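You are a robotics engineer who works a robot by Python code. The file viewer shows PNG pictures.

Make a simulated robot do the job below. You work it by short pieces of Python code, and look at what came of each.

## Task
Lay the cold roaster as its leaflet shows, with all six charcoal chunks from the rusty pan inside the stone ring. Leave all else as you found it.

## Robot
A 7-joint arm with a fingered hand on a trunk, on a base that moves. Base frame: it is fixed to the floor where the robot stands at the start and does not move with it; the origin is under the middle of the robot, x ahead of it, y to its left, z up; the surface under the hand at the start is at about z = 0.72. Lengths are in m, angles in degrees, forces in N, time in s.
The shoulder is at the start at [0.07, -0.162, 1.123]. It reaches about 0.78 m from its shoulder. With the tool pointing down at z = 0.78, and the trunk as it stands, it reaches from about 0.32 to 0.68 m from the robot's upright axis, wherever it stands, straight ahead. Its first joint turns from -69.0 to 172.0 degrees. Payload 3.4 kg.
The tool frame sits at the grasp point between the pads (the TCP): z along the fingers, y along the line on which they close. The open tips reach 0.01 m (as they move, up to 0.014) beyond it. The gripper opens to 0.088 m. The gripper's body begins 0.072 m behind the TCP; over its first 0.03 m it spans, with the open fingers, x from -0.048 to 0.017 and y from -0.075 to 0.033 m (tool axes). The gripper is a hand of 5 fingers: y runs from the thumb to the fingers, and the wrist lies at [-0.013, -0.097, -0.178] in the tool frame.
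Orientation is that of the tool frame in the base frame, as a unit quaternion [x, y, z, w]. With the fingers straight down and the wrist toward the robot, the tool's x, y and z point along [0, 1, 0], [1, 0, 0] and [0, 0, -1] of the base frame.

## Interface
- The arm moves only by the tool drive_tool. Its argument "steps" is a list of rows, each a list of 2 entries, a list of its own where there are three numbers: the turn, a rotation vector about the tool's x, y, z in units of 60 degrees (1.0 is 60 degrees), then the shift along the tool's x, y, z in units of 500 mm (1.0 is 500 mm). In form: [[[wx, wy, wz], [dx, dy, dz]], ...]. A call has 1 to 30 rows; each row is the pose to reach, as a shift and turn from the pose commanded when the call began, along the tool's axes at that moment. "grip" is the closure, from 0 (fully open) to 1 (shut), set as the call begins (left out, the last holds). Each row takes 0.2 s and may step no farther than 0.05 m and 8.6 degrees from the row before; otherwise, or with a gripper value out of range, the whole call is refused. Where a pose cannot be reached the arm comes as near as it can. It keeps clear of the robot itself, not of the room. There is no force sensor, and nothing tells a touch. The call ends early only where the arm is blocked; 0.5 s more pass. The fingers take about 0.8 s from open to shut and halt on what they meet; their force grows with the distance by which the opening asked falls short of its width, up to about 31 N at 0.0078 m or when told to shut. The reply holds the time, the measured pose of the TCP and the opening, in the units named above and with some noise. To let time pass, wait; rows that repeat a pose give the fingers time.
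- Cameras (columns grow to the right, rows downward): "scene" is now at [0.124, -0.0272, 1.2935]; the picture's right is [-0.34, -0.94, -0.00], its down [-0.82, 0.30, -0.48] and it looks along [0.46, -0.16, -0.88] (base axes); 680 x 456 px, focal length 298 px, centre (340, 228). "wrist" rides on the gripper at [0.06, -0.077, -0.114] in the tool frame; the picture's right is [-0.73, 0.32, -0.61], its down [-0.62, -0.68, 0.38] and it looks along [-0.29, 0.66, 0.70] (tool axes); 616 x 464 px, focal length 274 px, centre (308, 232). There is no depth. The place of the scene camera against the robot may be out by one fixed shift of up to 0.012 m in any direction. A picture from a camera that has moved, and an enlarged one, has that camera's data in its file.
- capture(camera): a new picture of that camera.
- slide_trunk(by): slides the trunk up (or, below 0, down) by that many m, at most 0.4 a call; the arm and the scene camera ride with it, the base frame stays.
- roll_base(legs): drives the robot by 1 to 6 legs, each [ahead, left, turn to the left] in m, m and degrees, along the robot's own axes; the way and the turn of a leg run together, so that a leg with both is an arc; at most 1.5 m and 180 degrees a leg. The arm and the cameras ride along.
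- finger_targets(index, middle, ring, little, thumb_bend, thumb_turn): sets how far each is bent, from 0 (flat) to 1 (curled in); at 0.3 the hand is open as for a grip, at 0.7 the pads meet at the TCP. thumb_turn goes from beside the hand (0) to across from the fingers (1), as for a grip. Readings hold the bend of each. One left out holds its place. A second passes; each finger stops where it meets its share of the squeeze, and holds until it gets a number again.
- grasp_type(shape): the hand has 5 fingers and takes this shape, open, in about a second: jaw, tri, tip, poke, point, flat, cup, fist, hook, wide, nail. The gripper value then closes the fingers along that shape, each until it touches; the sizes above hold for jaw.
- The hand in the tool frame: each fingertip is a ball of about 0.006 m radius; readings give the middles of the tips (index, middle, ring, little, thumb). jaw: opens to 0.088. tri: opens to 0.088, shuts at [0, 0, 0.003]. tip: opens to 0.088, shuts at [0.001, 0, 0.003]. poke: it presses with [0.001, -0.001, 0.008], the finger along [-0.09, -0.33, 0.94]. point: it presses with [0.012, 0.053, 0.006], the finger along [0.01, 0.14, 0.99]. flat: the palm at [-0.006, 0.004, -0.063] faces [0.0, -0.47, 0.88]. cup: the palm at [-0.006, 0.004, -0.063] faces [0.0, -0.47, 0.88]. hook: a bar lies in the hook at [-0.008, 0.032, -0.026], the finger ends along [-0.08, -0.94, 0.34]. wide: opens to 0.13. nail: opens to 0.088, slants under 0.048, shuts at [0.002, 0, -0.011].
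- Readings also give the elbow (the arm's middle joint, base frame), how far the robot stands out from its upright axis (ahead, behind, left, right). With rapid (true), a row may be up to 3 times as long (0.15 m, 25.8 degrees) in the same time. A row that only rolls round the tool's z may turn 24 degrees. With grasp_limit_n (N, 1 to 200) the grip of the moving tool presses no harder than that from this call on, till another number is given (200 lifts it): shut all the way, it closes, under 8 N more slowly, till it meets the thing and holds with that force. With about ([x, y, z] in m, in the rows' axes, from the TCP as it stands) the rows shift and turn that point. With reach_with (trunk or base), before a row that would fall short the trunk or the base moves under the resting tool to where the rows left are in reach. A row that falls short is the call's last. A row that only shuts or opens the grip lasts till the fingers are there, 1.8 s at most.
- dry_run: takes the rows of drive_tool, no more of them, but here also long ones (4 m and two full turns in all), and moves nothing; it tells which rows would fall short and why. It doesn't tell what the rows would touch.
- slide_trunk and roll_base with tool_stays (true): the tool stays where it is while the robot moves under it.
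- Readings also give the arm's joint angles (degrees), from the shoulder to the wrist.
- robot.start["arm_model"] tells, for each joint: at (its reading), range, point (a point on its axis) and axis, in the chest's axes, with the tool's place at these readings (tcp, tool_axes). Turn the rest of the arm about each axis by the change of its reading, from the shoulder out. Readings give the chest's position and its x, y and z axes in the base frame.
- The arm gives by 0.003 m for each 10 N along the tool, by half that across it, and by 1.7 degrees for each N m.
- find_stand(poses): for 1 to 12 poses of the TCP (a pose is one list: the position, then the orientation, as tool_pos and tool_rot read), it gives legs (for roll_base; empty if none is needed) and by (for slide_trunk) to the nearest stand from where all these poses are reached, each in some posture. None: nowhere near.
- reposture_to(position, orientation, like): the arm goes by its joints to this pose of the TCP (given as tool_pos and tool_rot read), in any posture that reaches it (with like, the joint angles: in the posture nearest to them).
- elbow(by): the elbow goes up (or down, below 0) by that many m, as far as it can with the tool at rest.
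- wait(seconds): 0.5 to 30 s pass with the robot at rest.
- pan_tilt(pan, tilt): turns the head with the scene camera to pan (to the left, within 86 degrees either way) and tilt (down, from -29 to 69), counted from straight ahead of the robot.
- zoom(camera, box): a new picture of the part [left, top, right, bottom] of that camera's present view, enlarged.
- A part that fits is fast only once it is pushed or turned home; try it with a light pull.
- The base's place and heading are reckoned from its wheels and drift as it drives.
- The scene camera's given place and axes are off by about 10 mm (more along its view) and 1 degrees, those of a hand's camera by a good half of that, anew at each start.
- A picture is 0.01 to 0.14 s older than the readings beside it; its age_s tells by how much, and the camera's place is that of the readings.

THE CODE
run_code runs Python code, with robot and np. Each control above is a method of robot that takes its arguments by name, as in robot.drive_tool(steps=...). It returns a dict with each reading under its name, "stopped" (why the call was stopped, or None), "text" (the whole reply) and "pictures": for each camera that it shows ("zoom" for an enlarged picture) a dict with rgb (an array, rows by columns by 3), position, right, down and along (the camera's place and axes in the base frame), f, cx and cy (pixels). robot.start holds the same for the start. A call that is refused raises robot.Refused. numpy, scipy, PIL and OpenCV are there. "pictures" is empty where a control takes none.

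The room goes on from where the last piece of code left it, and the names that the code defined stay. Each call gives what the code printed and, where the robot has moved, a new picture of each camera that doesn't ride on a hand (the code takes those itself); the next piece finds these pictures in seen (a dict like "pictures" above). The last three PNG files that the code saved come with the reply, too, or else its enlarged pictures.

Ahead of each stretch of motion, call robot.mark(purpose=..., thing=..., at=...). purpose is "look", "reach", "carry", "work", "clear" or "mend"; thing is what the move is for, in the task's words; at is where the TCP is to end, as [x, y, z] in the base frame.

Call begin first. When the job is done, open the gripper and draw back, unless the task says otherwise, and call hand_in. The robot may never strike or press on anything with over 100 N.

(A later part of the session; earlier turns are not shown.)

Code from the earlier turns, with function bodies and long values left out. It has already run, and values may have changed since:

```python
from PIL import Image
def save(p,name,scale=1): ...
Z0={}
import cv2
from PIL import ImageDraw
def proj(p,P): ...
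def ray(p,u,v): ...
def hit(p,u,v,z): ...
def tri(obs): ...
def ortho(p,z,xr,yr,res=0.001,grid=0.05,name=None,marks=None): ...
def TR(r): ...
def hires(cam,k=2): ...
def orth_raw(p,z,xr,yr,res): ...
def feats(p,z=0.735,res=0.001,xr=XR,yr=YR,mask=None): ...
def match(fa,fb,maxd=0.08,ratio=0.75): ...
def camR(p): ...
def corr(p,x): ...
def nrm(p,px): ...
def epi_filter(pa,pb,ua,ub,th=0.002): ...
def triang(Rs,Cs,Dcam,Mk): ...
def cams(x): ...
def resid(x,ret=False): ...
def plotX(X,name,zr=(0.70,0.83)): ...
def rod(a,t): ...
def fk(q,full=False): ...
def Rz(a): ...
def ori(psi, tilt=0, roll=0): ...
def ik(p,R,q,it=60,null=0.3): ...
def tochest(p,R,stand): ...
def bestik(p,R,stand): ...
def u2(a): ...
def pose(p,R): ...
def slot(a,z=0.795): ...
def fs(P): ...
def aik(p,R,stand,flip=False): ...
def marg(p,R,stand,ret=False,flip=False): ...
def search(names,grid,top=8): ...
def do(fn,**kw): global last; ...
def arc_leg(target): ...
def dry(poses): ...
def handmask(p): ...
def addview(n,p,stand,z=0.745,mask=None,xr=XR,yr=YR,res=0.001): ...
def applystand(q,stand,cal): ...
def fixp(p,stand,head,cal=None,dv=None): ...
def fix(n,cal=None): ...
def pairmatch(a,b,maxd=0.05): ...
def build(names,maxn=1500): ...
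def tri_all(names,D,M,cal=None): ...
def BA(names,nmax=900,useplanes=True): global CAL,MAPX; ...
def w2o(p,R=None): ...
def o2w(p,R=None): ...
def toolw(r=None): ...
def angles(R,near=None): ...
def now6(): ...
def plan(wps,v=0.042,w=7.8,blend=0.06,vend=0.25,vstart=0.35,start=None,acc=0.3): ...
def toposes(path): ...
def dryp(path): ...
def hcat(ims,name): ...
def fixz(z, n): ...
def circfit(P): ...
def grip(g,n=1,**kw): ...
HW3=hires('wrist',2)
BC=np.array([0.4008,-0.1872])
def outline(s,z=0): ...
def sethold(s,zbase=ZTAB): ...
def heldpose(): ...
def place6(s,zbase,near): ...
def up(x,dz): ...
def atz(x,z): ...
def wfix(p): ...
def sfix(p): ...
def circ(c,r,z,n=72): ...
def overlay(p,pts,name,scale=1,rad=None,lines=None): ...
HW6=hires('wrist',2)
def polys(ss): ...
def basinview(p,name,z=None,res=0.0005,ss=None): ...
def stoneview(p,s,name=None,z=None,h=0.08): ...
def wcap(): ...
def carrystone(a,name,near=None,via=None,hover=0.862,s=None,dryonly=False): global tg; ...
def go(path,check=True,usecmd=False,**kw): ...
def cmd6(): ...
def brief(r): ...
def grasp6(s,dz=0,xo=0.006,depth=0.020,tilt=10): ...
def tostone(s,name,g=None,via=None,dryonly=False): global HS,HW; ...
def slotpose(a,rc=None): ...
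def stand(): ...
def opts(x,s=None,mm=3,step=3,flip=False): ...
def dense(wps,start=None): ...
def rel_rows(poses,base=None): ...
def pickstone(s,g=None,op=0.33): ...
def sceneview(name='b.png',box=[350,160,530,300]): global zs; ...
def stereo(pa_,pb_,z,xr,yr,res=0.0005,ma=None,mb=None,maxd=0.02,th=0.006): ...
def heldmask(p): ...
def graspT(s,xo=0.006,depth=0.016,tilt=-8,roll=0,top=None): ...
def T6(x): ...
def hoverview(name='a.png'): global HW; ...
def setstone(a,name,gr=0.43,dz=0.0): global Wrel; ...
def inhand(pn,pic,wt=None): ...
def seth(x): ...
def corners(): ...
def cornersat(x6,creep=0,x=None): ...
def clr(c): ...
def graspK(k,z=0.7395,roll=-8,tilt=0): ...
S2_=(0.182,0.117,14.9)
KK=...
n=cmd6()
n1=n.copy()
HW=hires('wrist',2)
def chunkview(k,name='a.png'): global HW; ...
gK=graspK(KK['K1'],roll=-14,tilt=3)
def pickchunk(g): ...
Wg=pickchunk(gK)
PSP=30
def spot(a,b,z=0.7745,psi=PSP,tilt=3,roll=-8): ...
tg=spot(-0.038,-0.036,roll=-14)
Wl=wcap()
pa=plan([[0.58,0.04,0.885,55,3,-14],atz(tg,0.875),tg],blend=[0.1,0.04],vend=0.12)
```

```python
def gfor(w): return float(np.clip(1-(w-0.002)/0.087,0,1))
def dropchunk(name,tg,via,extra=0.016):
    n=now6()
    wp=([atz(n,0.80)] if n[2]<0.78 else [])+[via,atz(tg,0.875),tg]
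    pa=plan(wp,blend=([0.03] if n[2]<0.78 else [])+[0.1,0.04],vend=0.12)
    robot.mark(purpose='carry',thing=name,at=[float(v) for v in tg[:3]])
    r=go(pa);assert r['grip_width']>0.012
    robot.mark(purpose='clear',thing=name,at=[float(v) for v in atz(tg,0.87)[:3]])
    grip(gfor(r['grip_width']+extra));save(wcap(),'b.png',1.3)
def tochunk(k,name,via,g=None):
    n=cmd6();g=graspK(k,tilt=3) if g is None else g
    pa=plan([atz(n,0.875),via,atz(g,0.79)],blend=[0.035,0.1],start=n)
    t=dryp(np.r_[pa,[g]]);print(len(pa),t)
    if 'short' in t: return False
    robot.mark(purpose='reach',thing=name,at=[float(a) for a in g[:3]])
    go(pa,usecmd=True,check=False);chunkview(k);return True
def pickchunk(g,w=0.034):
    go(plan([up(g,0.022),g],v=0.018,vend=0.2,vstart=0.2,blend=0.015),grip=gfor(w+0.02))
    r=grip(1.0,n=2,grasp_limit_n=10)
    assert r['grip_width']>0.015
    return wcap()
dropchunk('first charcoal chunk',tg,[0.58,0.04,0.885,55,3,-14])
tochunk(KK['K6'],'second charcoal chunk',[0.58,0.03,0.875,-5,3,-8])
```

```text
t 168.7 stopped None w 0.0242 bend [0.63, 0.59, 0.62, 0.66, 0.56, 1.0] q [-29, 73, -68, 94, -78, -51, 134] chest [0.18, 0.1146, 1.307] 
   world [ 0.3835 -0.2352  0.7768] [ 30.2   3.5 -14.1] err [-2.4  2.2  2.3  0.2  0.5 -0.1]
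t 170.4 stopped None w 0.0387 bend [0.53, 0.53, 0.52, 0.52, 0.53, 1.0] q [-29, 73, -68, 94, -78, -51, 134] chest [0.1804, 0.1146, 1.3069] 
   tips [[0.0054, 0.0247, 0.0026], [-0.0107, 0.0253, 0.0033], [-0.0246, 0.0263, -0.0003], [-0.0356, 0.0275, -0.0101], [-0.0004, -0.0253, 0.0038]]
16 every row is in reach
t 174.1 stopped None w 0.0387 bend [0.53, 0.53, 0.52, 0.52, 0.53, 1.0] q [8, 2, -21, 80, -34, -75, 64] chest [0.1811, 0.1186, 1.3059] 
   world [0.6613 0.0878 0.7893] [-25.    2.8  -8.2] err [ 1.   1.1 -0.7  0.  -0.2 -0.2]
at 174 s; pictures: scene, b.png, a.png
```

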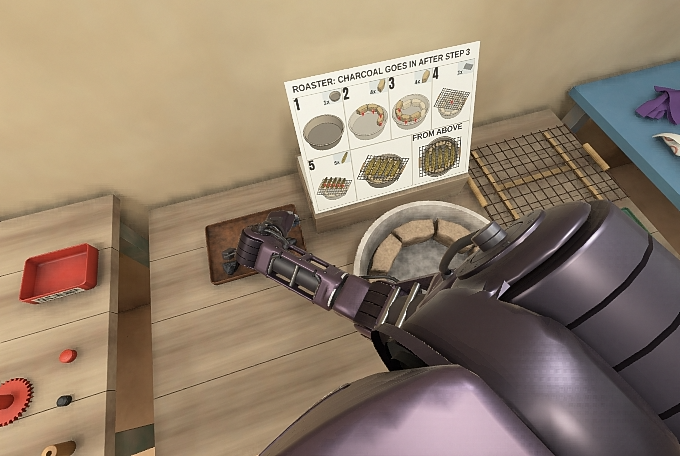

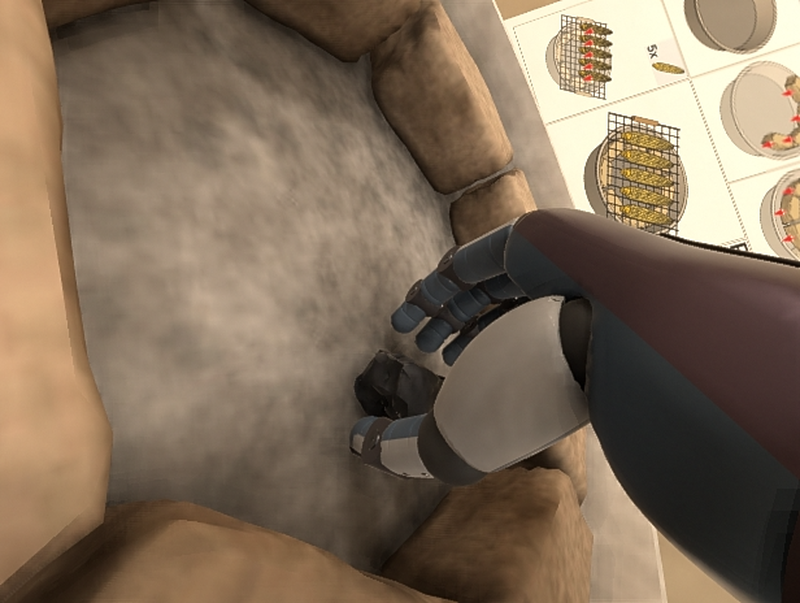

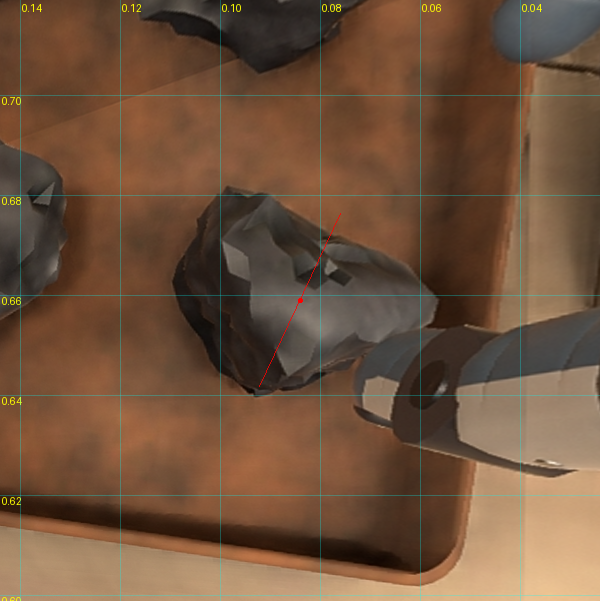

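```python
KK['K6']=(0.658,0.086,-10,0.035)
Wg=pickchunk(graspK(KK['K6'],tilt=3),0.035)
tg=spot(0.026,-0.030)
dropchunk('second charcoal chunk',tg,[0.58,0.03,0.88,5,3,-8],extra=0.02)
tochunk(KK['K3'],'third charcoal chunk',[0.60,0.06,0.875,-5,3,-8])
```

```text
t 176.1 stopped None w 0.0522 bend [0.46, 0.46, 0.46, 0.46, 0.47, 1.0] q [9, 9, -30, 72, -29, -59, 65] chest [0.1808, 0.1182, 1.3061] 
   world [0.66   0.0875 0.741 ] [-10.1   3.3  -7.7] err [ 1.4 -1.4  1.5 -0.1  0.3  0.3]
t 178.3 stopped None w 0.0222 bend [0.62, 0.6, 0.63, 0.64, 0.59, 1.0] q [8, 9, -30, 72, -29, -60, 65] chest [0.1808, 0.1184, 1.3061] 
   tips [[0.0053, 0.0161, 0.0025], [-0.0085, 0.0172, 0.0034], [-0.0237, 0.0136, 0.0007], [-0.0362, 0.0144, -0.01], [0.0007, -0.0178, 0.0017]]
t 183.3 stopped None w 0.0 bend [0.7, 0.71, 0.71, 0.71, 0.7, 1.0] q [-56, 44, 4, 97, 75, -2, -47] chest [0.1795, 0.116, 1.3059] 
   world [ 0.4365 -0.1991  0.776 ] [30.1  3.  -7.9] err [-1.8  1.1  1.5  0.1  0.   0.1]
Traceback (most recent call last):
  File "code71", line 4, in <module>
    dropchunk('second charcoal chunk',tg,[0.58,0.03,0.88,5,3,-8],extra=0.02)
    ~~~~~~~~~^^^^^^^^^^^^^^^^^^^^^^^^^^^^^^^^^^^^^^^^^^^^^^^^^^^^^^^^^^^^^^^
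  File "code70", line 7, in dropchunk
    r=go(pa);assert r['grip_width']>0.012
                    ^^^^^^^^^^^^^^^^^^^^^
AssertionError
at 183 s; pictures: scene
```

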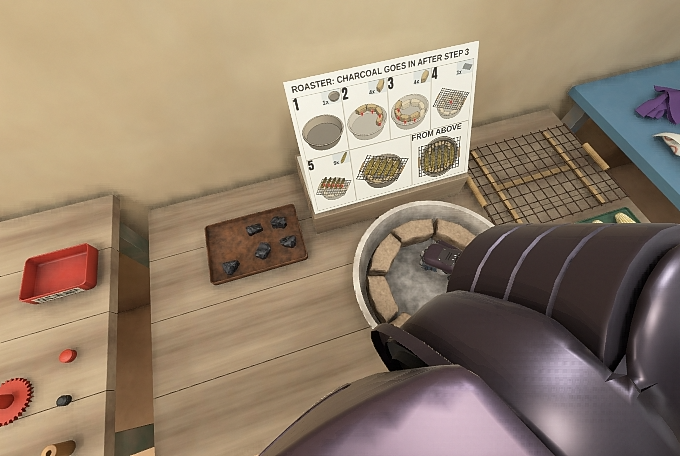

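```python
Image.fromarray(Wg['rgb'][200:400,230:430]).resize((800,800),Image.LANCZOS).save('a.png')
zs=robot.zoom(camera='scene',box=[200,205,314,281])['pictures']['zoom']
ortho(sfix(zs),0.74,(0.62,0.78),(0.04,0.28),0.00025,grid=0.02,name='b.png')
save(wcap(),'c.png',1.5)
```

```text
at 183 s; pictures: a.png, b.png, c.png
```

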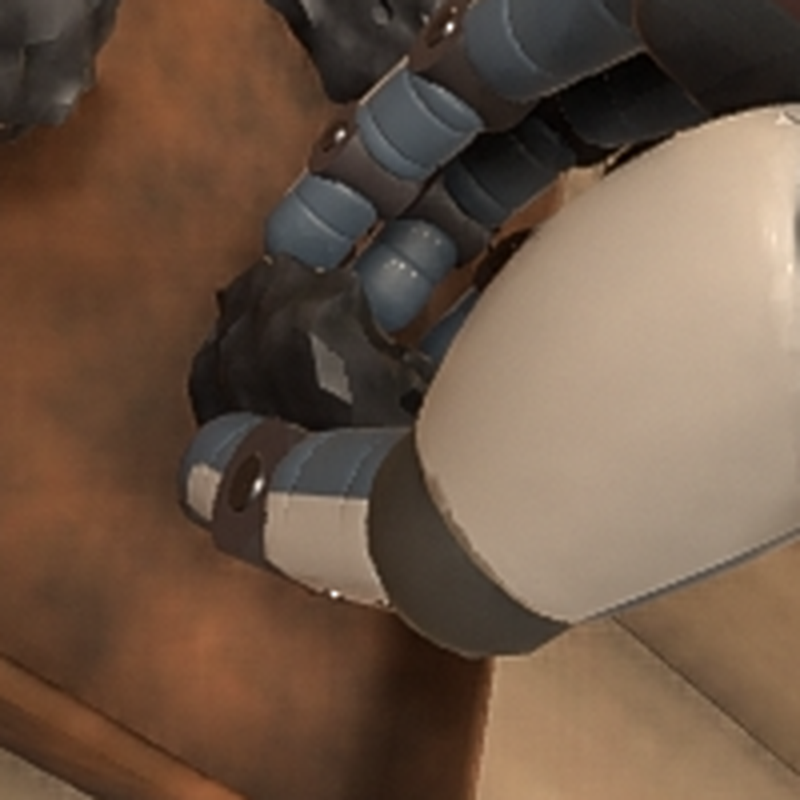

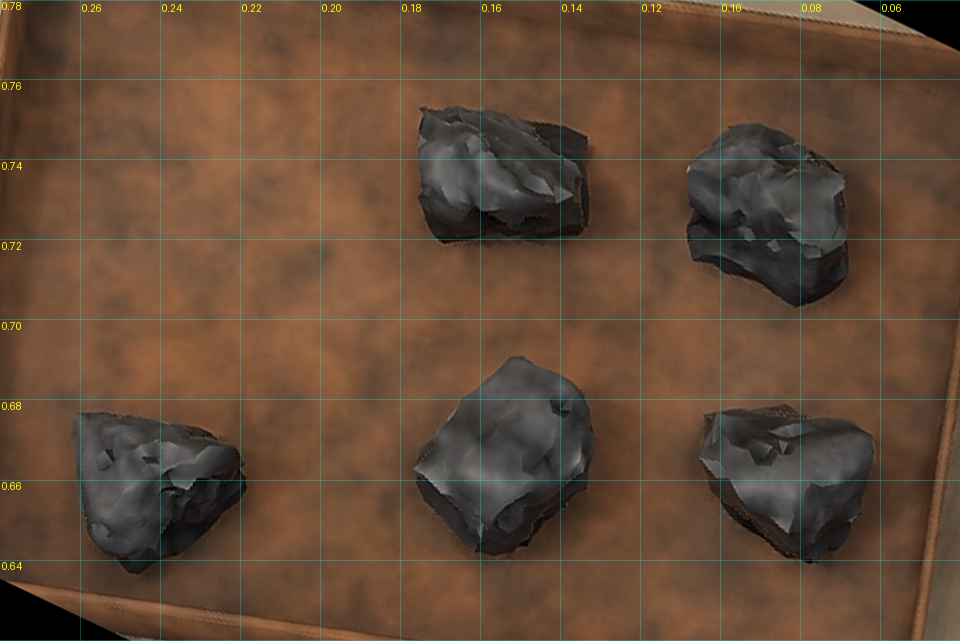

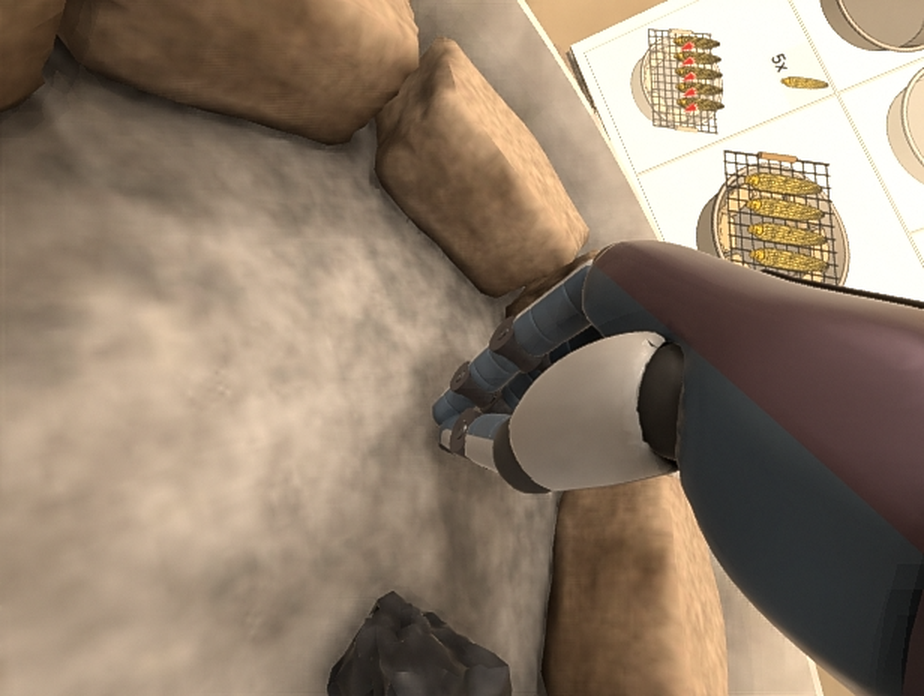

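```python
def bgmask(p):
    im=p['rgb'].astype(np.float32);r,g_,b=im[...,0],im[...,1],im[...,2]
    m=((r-b)/(r+1)>0.40)&(r>35)
    if p.get('cam')=='wrist': m&=handmask(p)>0
    return m
def carve(views,c,h=0.035,res=0.001,zs_=np.arange(0.726,0.762,0.002)):
    xs=np.arange(c[0]+h,c[0]-h,-res);ys=np.arange(c[1]+h,c[1]-h,-res)
    G=np.stack(np.meshgrid(xs,ys,zs_,indexing='ij'),-1);cnt=np.zeros(G.shape[:3],int)
    for p,m in views:
        uv=proj(p,G);u=uv[...,0].astype(int);v=uv[...,1].astype(int);ok=(u>=0)&(v>=0)&(u<m.shape[1])&(v<m.shape[0])
        cnt[ok]+=m[v[ok],u[ok]]
    return cnt==0,xs,ys,zs_
cv_=[fix(n) for n in ('W0','W2','W9','S7','W4','S3')]+[fixp(HW3,1,0),fixp(HW6,1,0),fixz(Z0['stonesA'],'S0'),wfix(HW)]
VW=[(p,bgmask(p)) for p in cv_]
def showhull(views,c,title):
    occ,xs,ys,zs_=carve(views,c);S=6;im=np.full((len(xs)*S,len(ys)*S,3),255,np.uint8)
    for zi,col in ((1,(0,0,255)),(4,(0,170,0)),(7,(255,140,0)),(10,(255,0,0)),(13,(120,0,120))):
        m=cv2.resize(occ[...,zi].astype(np.uint8),None,fx=S,fy=S,interpolation=cv2.INTER_NEAREST)
        cs,_=cv2.findContours(m,cv2.RETR_EXTERNAL,cv2.CHAIN_APPROX_SIMPLE);cv2.drawContours(im,cs,-1,col,2)
    im=Image.fromarray(im);d=ImageDraw.Draw(im)
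    for k in range(-3,4):
        d.line([(0,210+60*k),(420,210+60*k)],fill=(200,200,200));d.line([(210+60*k,0),(210+60*k,420)],fill=(200,200,200))
    d.text((4,4),title+' %.3f %.3f'%tuple(c[:2]),fill=0);return im
ims=[showhull(VW,KK[k],k) for k in ('K2','K3','K4','K5','K6')]
im=Image.new('RGB',(1280,850),'white')
for i,q in enumerate(ims): im.paste(q,((i%3)*425,(i//3)*425))
im.save('a.png');print('blue 0.728 green 0.734 orange 0.740 red 0.746 purple 0.752')
```

```text
blue 0.728 green 0.734 orange 0.740 red 0.746 purple 0.752
at 183 s; pictures: a.png
```

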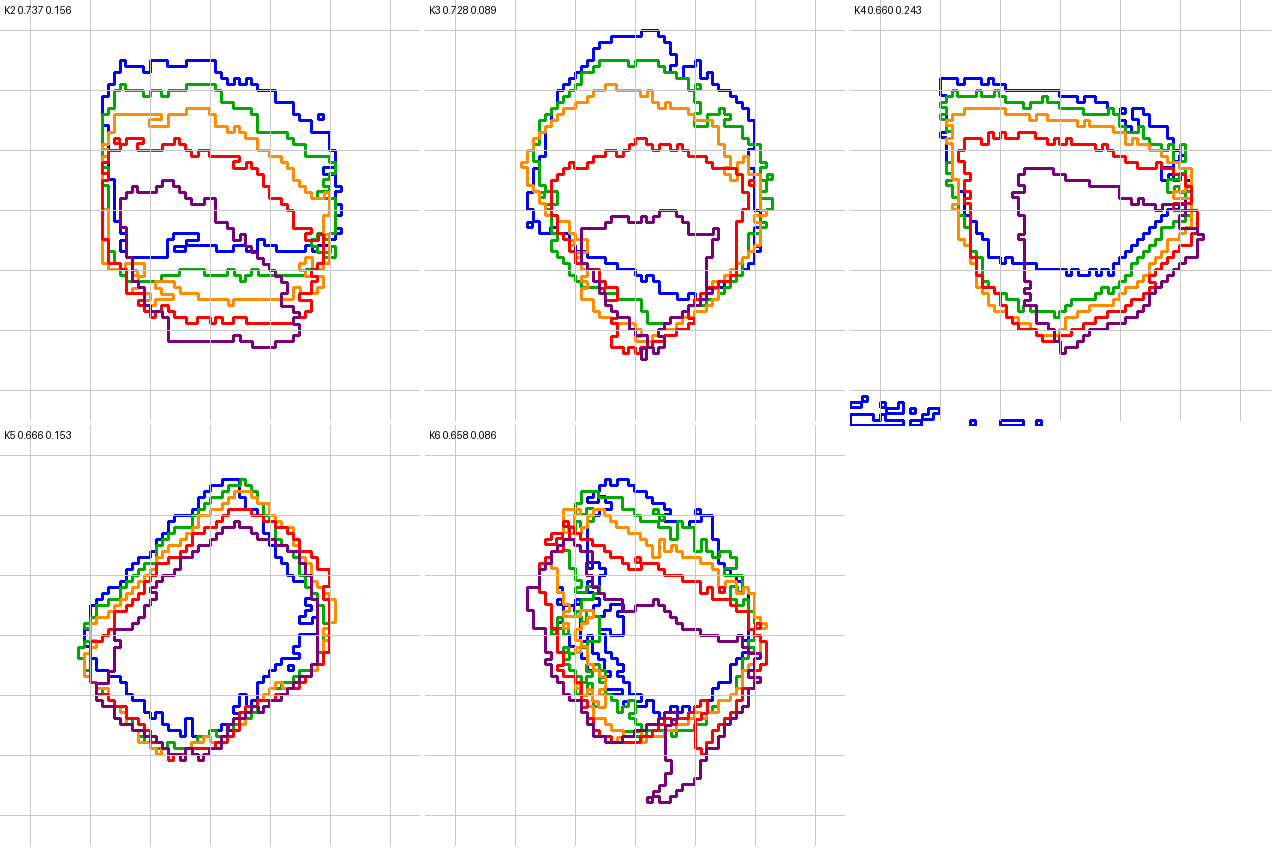

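```python
KK['K6']=(0.6615,0.083,-17,0.031)
def graspK(k,z=0.7355,roll=-12,tilt=0,xo=0.0):
    x,y,psi,w=k;return np.r_[np.array([x,y])+xo*u2(psi+90),z,psi,tilt,roll]
g=graspK(KK['K6']);n=now6()
pa=plan([atz(n,0.875),[0.58,0.03,0.875,-5,2,-10],atz(g,0.785)],blend=[0.035,0.1])
print(len(pa),dryp(np.r_[pa,[g]]))
robot.mark(purpose='mend',thing='second charcoal chunk',at=[float(a) for a in g[:3]])
go(pa,grip=gfor(0.052));chunkview(KK['K6']);save(HW,'b.png')
```

```text
14 every row is in reach
t 187.1 stopped None w 0.0508 bend [0.47, 0.47, 0.47, 0.47, 0.47, 1.0] q [8, -1, -14, 79, -34, -70, 50] chest [0.1817, 0.1177, 1.3056] 
   world [0.6627 0.0822 0.784 ] [-16.9  -0.1 -12. ] err [ 1.2 -0.8 -1.   0.1 -0.1 -0. ]
at 187 s; pictures: scene, a.png, b.png
```

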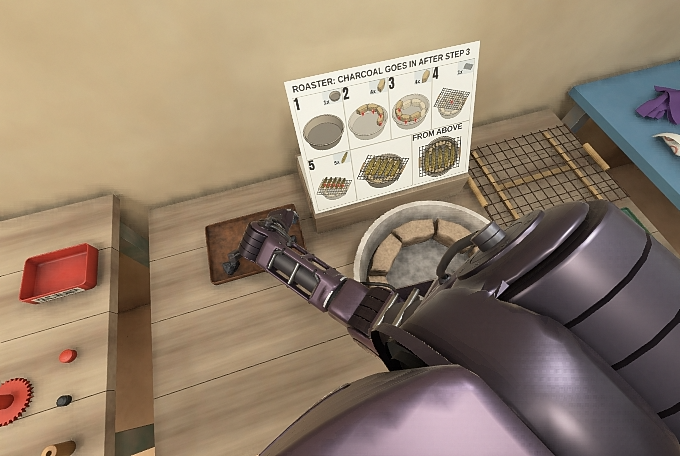

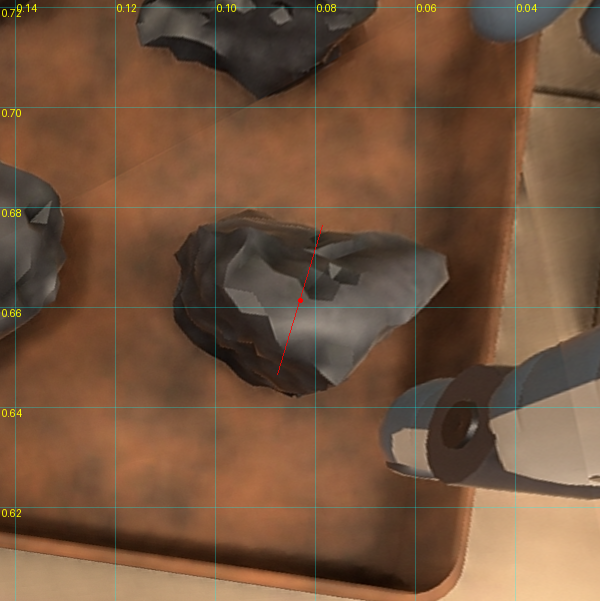

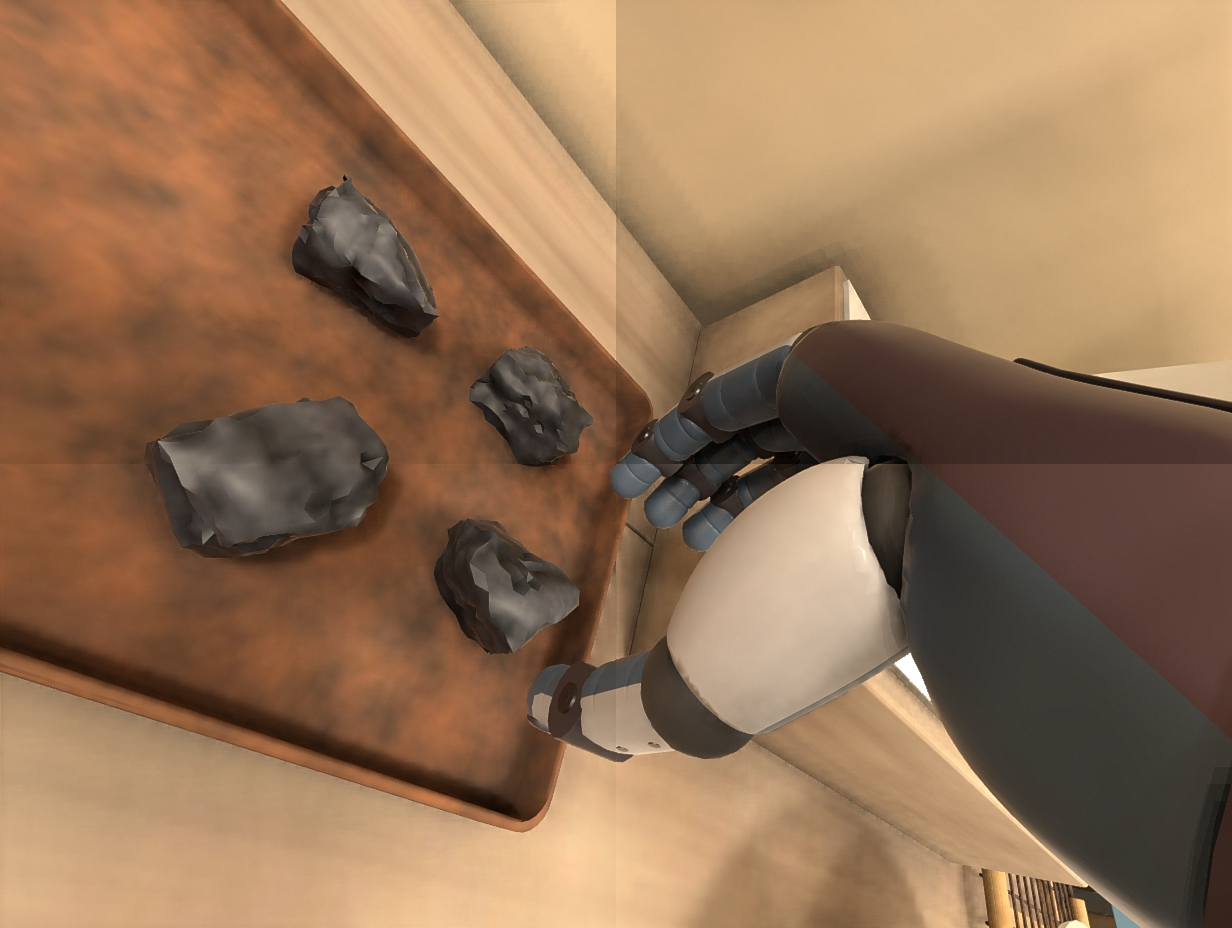

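```python
def pickchunk(g,w=0.034,f=8):
    global Wg,Wl
    go(plan([up(g,0.022),g],v=0.018,vend=0.15,vstart=0.2,blend=0.015),grip=gfor(w+0.02))
    r=grip(1.0,n=2,grasp_limit_n=f);Wg=wcap()
    assert r['grip_width']>0.015
def liftchunk(name,tg):
    global Wl
    n=now6();robot.mark(purpose='carry',thing=name,at=[float(v) for v in tg[:3]])
    r=go(plan([up(n,0.05)],v=0.03,vstart=0.2,vend=0.6));Wl=wcap()
    hcat([Image.fromarray(p['rgb'][200:400,230:430]).resize((600,600),Image.LANCZOS) for p in (Wg,Wl)],'c.png')
    return r['grip_width']>0.015
g=graspK((0.661,0.083,-17,0.031))
pickchunk(g,0.031)
tg=spot(0.026,-0.030,z=0.7705,tilt=0,roll=-12)
print(liftchunk('second charcoal chunk',tg))
```

```text
t 188.6 stopped None w 0.0499 bend [0.48, 0.47, 0.47, 0.47, 0.47, 1.0] q [10, -2, -15, 65, -38, -61, 58] chest [0.1815, 0.1177, 1.3056] 
   world [0.6617 0.0816 0.7348] [-17.    0.2 -12.1] err [ 0.7 -1.4 -0.7 -0.   0.2 -0.1]
t 190.1 stopped None w 0.0285 bend [0.56, 0.59, 0.63, 0.63, 0.56, 1.0] q [10, -2, -15, 65, -38, -61, 58] chest [0.1814, 0.1177, 1.3056] 
   tips [[0.0047, 0.0204, 0.0027], [-0.01, 0.0186, 0.0032], [-0.0231, 0.0148, -0.0002], [-0.0359, 0.0167, -0.0106], [0.0004, -0.0225, 0.002]]
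t 191.2 stopped None w 0.0258 bend [0.56, 0.59, 0.63, 0.63, 0.56, 1.0] q [7, -1, -14, 80, -36, -70, 49] chest [0.1816, 0.1177, 1.3056] 
   world [0.661  0.0827 0.7847] [-17.    0.1 -12.1] err [-0.5  0.9 -0.4 -0.  -0.1  0.1]
True
at 191 s; pictures: scene, c.png
```

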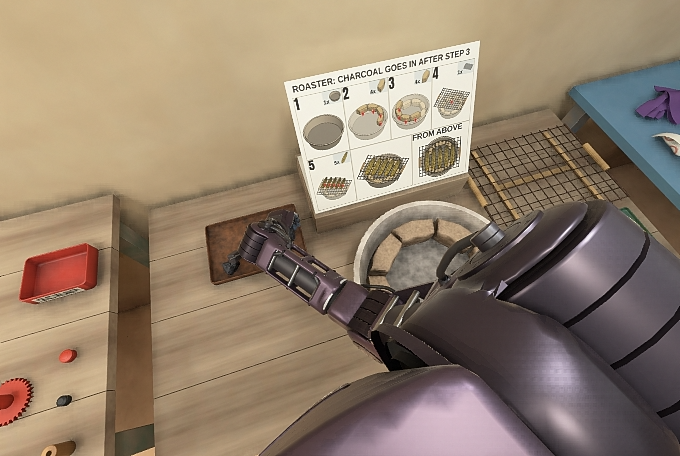

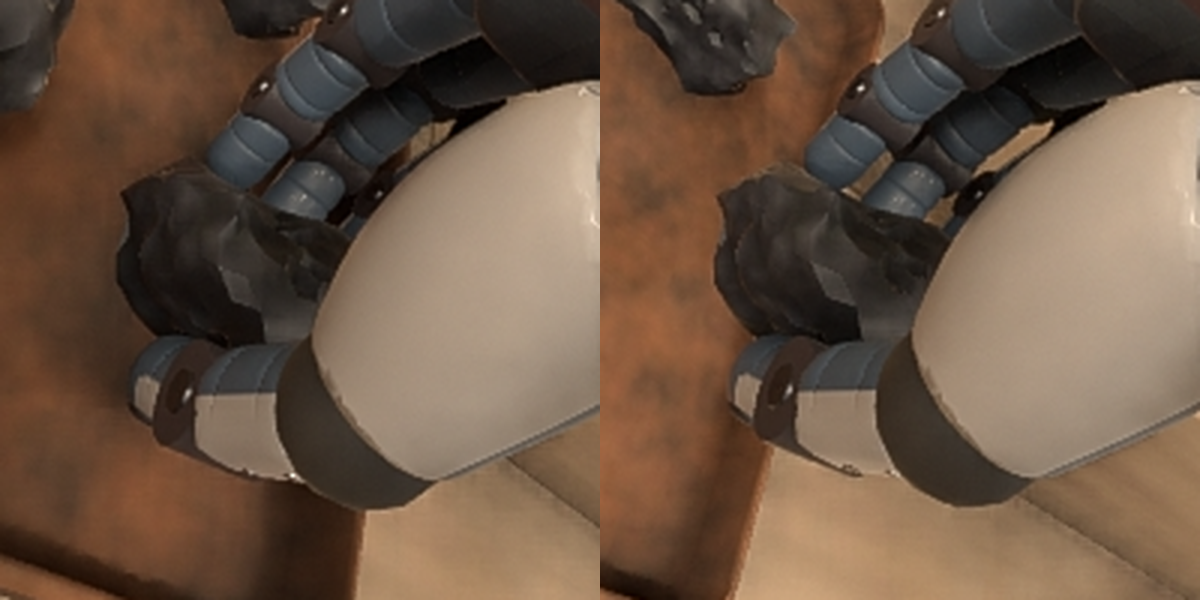

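```python
def dropchunk(name,tg,via,extra=0.02):
    n=now6()
    pa=plan([atz(n,0.84),via,atz(tg,0.875),tg],blend=[0.04,0.1,0.04],vend=0.12,vstart=0.5)
    r=go(pa);assert r['grip_width']>0.012
    robot.mark(purpose='clear',thing=name,at=[float(v) for v in atz(tg,0.87)[:3]])
    grip(gfor(r['grip_width']+extra));save(wcap(),'b.png',1.3)
def tochunk(k,name,via,g=None):
    n=cmd6();g=graspK(k) if g is None else g
    pa=plan([atz(n,0.875),via,atz(g,0.785)],blend=[0.035,0.1],start=n)
    t=dryp(np.r_[pa,[g]]);print(len(pa),t)
    if 'short' in t: return False
    robot.mark(purpose='reach',thing=name,at=[float(a) for a in g[:3]])
    go(pa,usecmd=True,check=False);chunkview(k);return True
dropchunk('second charcoal chunk',tg,[0.58,0.02,0.88,5,0,-12])
KK['K3']=(0.727,0.090,-27,0.036)
tochunk(KK['K3'],'third charcoal chunk',[0.60,0.07,0.875,-5,0,-12])
```

```text
t 194.9 stopped None w 0.0249 bend [0.58, 0.59, 0.63, 0.63, 0.57, 1.0] q [-54, 37, 9, 100, 38, -10, -20] chest [0.179, 0.116, 1.3053] 
   world [ 0.4374 -0.2021  0.7745] [ 29.6  -0.1 -12.3] err [-1.  -1.9  4.  -0.4 -0.1 -0.3]
t 196.7 stopped None w 0.0432 bend [0.5, 0.5, 0.5, 0.5, 0.51, 1.0] q [-54, 37, 8, 99, 38, -10, -20] chest [0.1792, 0.116, 1.3059] 
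   tips [[0.0045, 0.0275, 0.0035], [-0.0097, 0.0285, 0.0037], [-0.0223, 0.0286, 0.0006], [-0.036, 0.0294, -0.0099], [0.0004, -0.0278, 0.0033]]
16 every row is in reach
t 200.4 stopped None w 0.0432 bend [0.5, 0.5, 0.5, 0.5, 0.51, 1.0] q [25, -1, -18, 55, -33, -72, 64] chest [0.1804, 0.1179, 1.3057] 
   world [0.7284 0.0917 0.785 ] [-27.5  -0.2 -12.3] err [ 1.4  1.7  0.  -0.5 -0.2 -0.3]
at 200 s; pictures: scene, b.png, a.png
```

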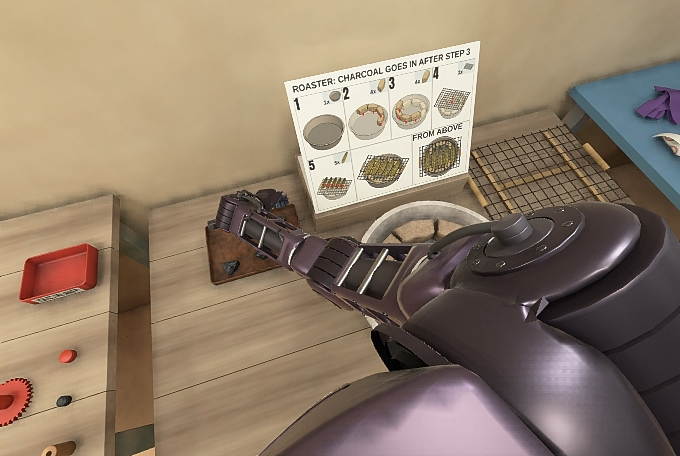

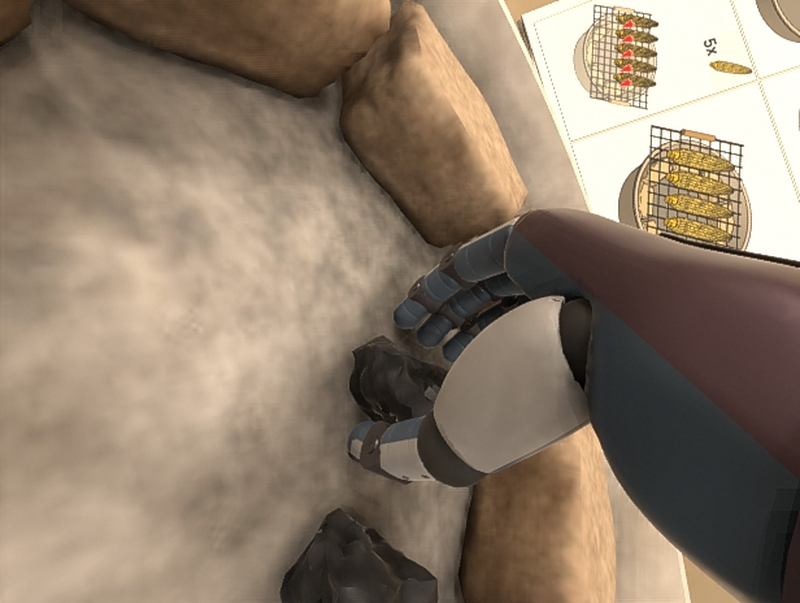

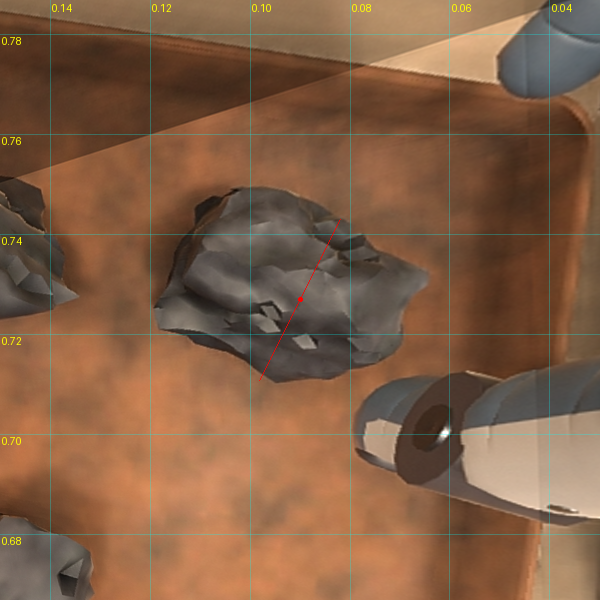

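```python
g=graspK((0.728,0.092,-24,0.034));pickchunk(g,0.029)
tg=spot(-0.040,0.014,z=0.7705,tilt=0,roll=-12)
ok=liftchunk('third charcoal chunk',tg);print(ok)
```

```text
t 202.7 stopped None w 0.0466 bend [0.49, 0.48, 0.49, 0.49, 0.48, 1.0] q [30, -1, -24, 36, -32, -58, 73] chest [0.1801, 0.1179, 1.3059] 
   world [0.7271 0.091  0.7361] [-23.8  -0.  -11.9] err [-0.9 -1.   0.6  0.2 -0.   0.1]
t 204.2 stopped None w 0.0283 bend [0.57, 0.58, 0.63, 0.63, 0.57, 1.0] q [30, -1, -24, 36, -32, -58, 73] chest [0.1799, 0.1179, 1.306] 
   tips [[0.0052, 0.0205, 0.0025], [-0.0089, 0.0193, 0.0033], [-0.0228, 0.0137, 0.0002], [-0.0343, 0.0147, -0.0099], [0.0001, -0.0201, 0.0026]]
t 205.3 stopped None w 0.0259 bend [0.57, 0.58, 0.63, 0.63, 0.58, 1.0] q [24, 2, -22, 58, -29, -71, 63] chest [0.1801, 0.1178, 1.3059] 
   world [0.7255 0.0901 0.7858] [-23.8  -0.  -11.9] err [-1.5 -0.7 -0.3  0.   0.   0. ]
True
at 205 s; pictures: scene, c.png
```

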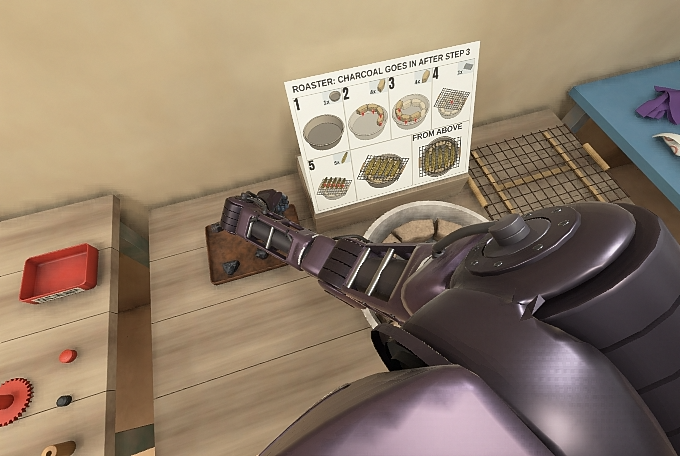

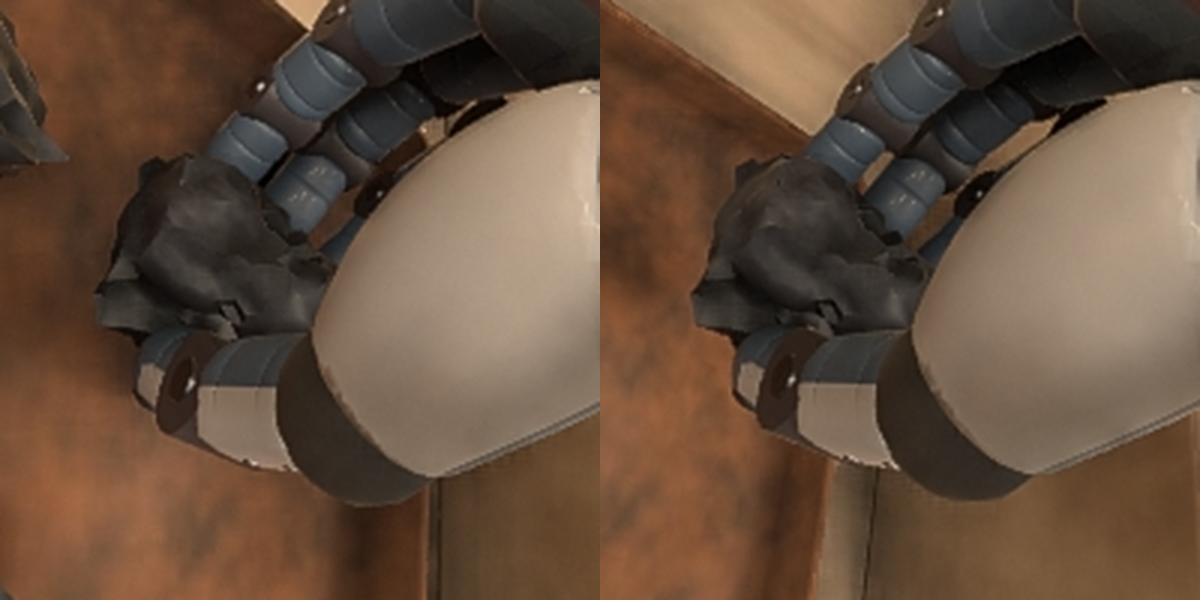

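```python
tg=spot(-0.033,0.017,z=0.7735,tilt=0,roll=-14)
dropchunk('third charcoal chunk',tg,[0.60,0.05,0.88,0,0,-12])
KK['K2']=(0.737,0.156,-6,0.029)
tochunk(KK['K2'],'fourth charcoal chunk',[0.58,0.05,0.875,5,0,-12])
```

```text
t 209.5 stopped None w 0.026 bend [0.6, 0.6, 0.65, 0.65, 0.57, 1.0] q [-60, 17, 20, 102, 77, -16, -77] chest [0.1782, 0.1169, 1.3056] 
   world [ 0.3651 -0.1898  0.7745] [ 29.7   0.5 -14.2] err [ 1.3 -0.8  1.  -0.3  0.5 -0.2]
t 211.3 stopped None w 0.0436 bend [0.5, 0.5, 0.5, 0.49, 0.5, 1.0] q [-59, 16, 20, 102, 76, -16, -76] chest [0.1785, 0.1164, 1.3055] 
   tips [[0.005, 0.0274, 0.0036], [-0.0094, 0.0275, 0.0032], [-0.0231, 0.0284, 0.0003], [-0.0362, 0.0307, -0.0107], [0.0, -0.0295, 0.0037]]
18 would fall short: row 6 (row 6: the arm would meet the robot's body; short by 0.02 m and 2.0 degrees; another posture of the arm reaches the last pose; with reach_with the robot looks for a place from which the rows are in reach)
at 211 s; pictures: scene, b.png
```

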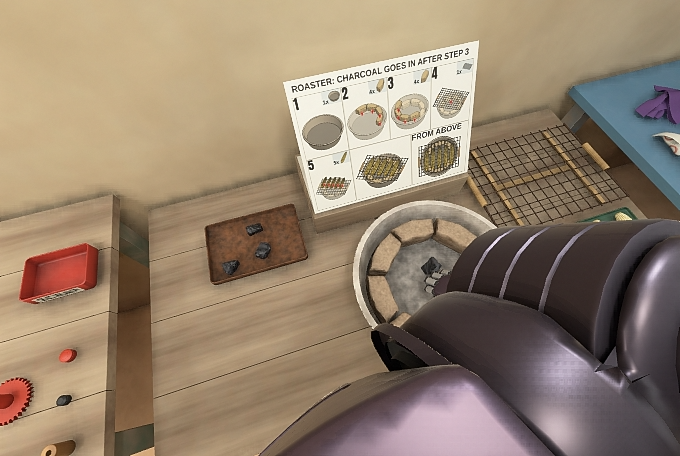

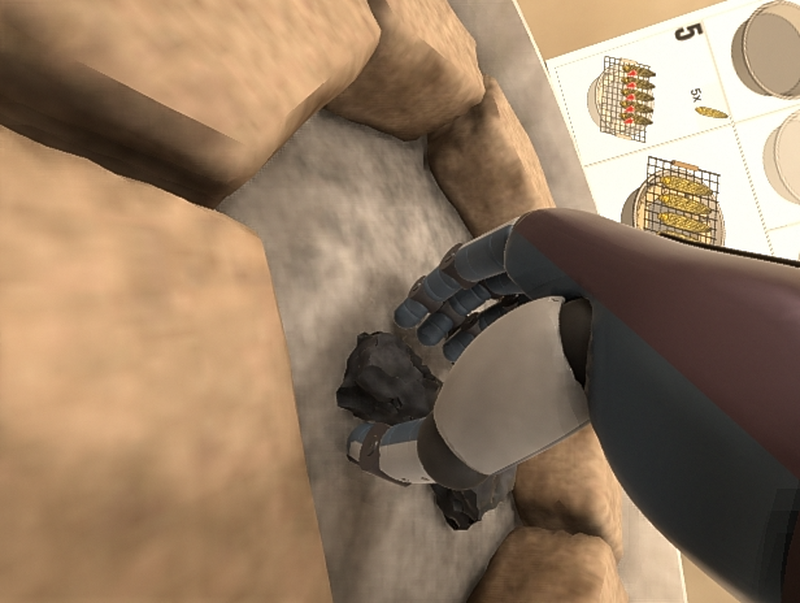

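```python
def tochunk(k,name,vias,g=None):
    n=cmd6();g=graspK(k) if g is None else g
    for via in vias:
        pa=plan([atz(n,0.825)]+via+[atz(g,0.785)],blend=[0.02]+[0.08]*len(via),start=n)
        t=dryp(np.r_[pa,[g]]);print(len(pa),t[:110])
        if 'short' not in t: break
    else: return False
    robot.mark(purpose='reach',thing=name,at=[float(a) for a in g[:3]])
    go(pa,usecmd=True,check=False);chunkview(k);return True
VI=[[[0.46,-0.14,0.87,30,0,-12],[0.60,0.04,0.87,10,0,-12]],[[0.48,-0.16,0.87,35,0,-8],[0.60,0.03,0.87,20,0,-12]],[[0.50,-0.18,0.87,40,0,0],[0.60,0.03,0.87,25,0,-8]]]
tochunk(KK['K2'],'fourth charcoal chunk',VI)
```

```text
17 every row is in reach
t 215.6 stopped None w 0.0436 bend [0.5, 0.5, 0.5, 0.49, 0.5, 1.0] q [28, -2, -26, 51, -27, -61, 52] chest [0.1818, 0.1174, 1.3054] 
   world [0.74   0.1556 0.7859] [ -5.7  -0.1 -12.3] err [ 3.  -0.4  0.9  0.3 -0.1 -0.3]
at 216 s; pictures: scene, a.png
```

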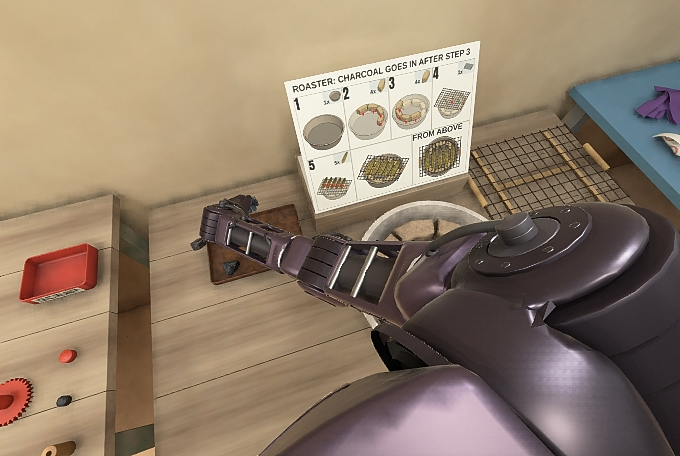

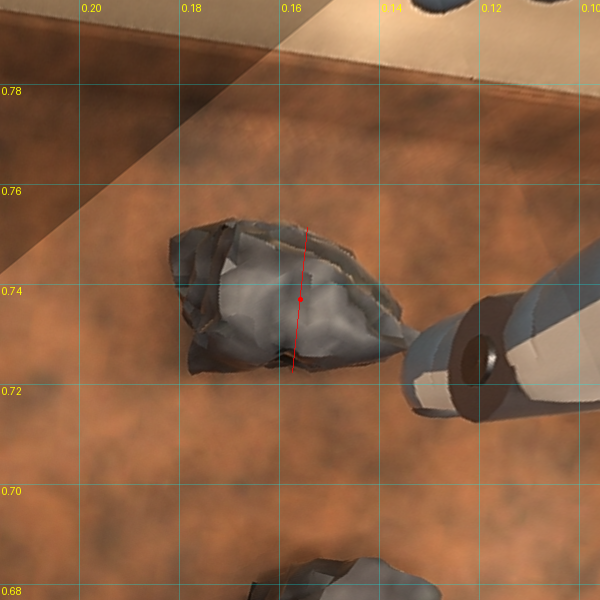

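```python
g=graspK((0.740,0.159,-6,0.03));pickchunk(g,0.028)
tg=spot(0.032,0.017,z=0.7735,tilt=0,roll=-14)
ok=liftchunk('fourth charcoal chunk',tg);print(ok)
```

```text
t 217.4 stopped None w 0.0462 bend [0.49, 0.49, 0.49, 0.48, 0.49, 1.0] q [42, -9, -39, 8, -30, -39, 77] chest [0.1815, 0.1187, 1.3067] 
   world [0.7381 0.1583 0.7344] [ -6.2   0.6 -11.9] err [-1.9 -0.7 -1.1 -0.2  0.6  0.1]
t 218.9 stopped None w 0.0292 bend [0.56, 0.57, 0.61, 0.61, 0.57, 1.0] q [42, -9, -39, 8, -29, -39, 77] chest [0.182, 0.1181, 1.3061] 
   tips [[0.0046, 0.0207, 0.003], [-0.0086, 0.0214, 0.0028], [-0.0224, 0.0159, 0.0014], [-0.0348, 0.0178, -0.0094], [-0.0005, -0.0206, 0.002]]
t 220.0 stopped None w 0.0243 bend [0.59, 0.6, 0.63, 0.63, 0.59, 1.0] q [31, 2, -39, 50, -19, -63, 61] chest [0.1823, 0.1177, 1.3065] 
   world [0.7381 0.1594 0.7837] [ -6.2   0.5 -11.8] err [-0.4  0.2 -2.1  0.2  0.1  0.1]
True
at 220 s; pictures: scene, c.png
```

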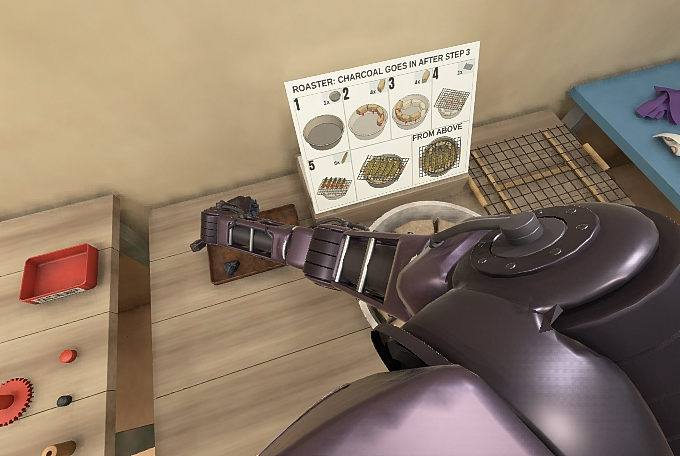

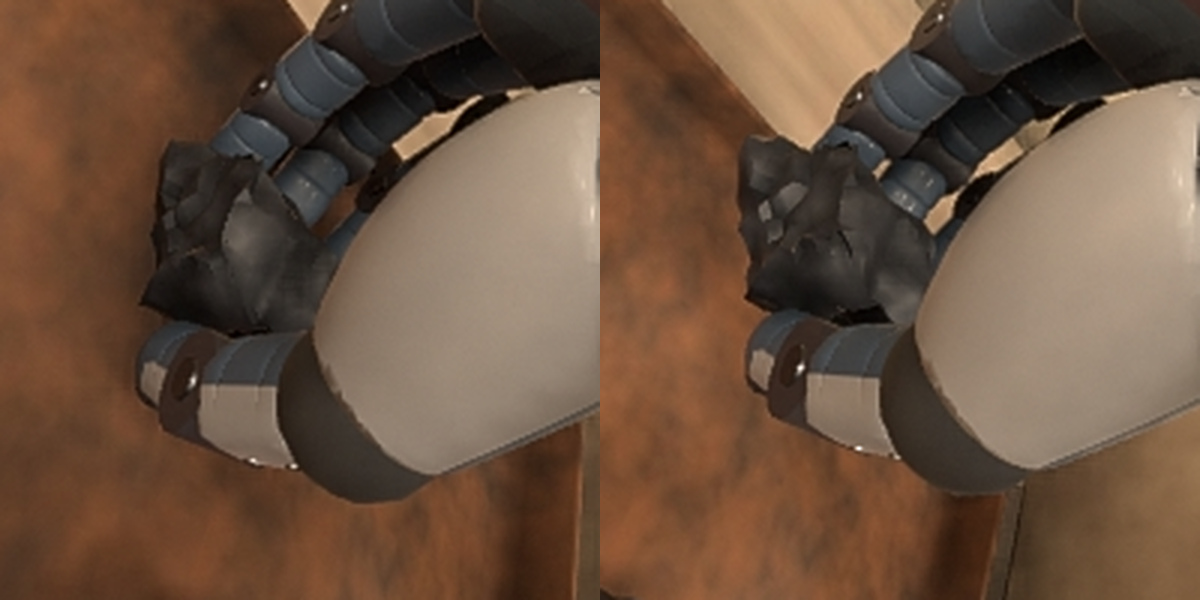

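```python
tg[2]+=0.002
dropchunk('fourth charcoal chunk',tg,[0.59,0.04,0.88,10,0,-12])
KK['K5']=(0.666,0.153,50,0.033)
tochunk(KK['K5'],'fifth charcoal chunk',[[[0.47,-0.12,0.87,33,0,-12],[0.59,0.04,0.87,42,0,-12]],[[0.49,-0.15,0.87,38,0,-8],[0.59,0.04,0.87,45,0,-12]]])
```

```text
t 223.9 stopped None w 0.0221 bend [0.62, 0.61, 0.64, 0.64, 0.6, 1.0] q [-55, 32, 5, 107, 6, -14, 5] chest [0.1782, 0.117, 1.3079] 
   world [ 0.4191 -0.1556  0.7793] [ 30.    0.2 -13.8] err [-0.9  0.9  3.8  0.   0.2  0.2]
t 225.7 stopped None w 0.0406 bend [0.52, 0.52, 0.52, 0.52, 0.52, 1.0] q [-55, 32, 5, 107, 6, -14, 5] chest [0.18, 0.1161, 1.3062] 
   tips [[0.0045, 0.026, 0.0029], [-0.0094, 0.0266, 0.0034], [-0.0231, 0.0265, 0.0004], [-0.0348, 0.0283, -0.0103], [-0.0001, -0.028, 0.0018]]
14 every row is in reach
t 229.7 stopped None w 0.0406 bend [0.52, 0.52, 0.52, 0.52, 0.52, 1.0] q [12, 17, -32, 82, 13, -46, -8] chest [0.1812, 0.118, 1.3082] 
   world [0.6653 0.1524 0.7855] [ 49.9  -0.1 -11.9] err [-0.7 -0.6  0.5 -0.1 -0.1  0.1]
at 230 s; pictures: scene, b.png, a.png
```

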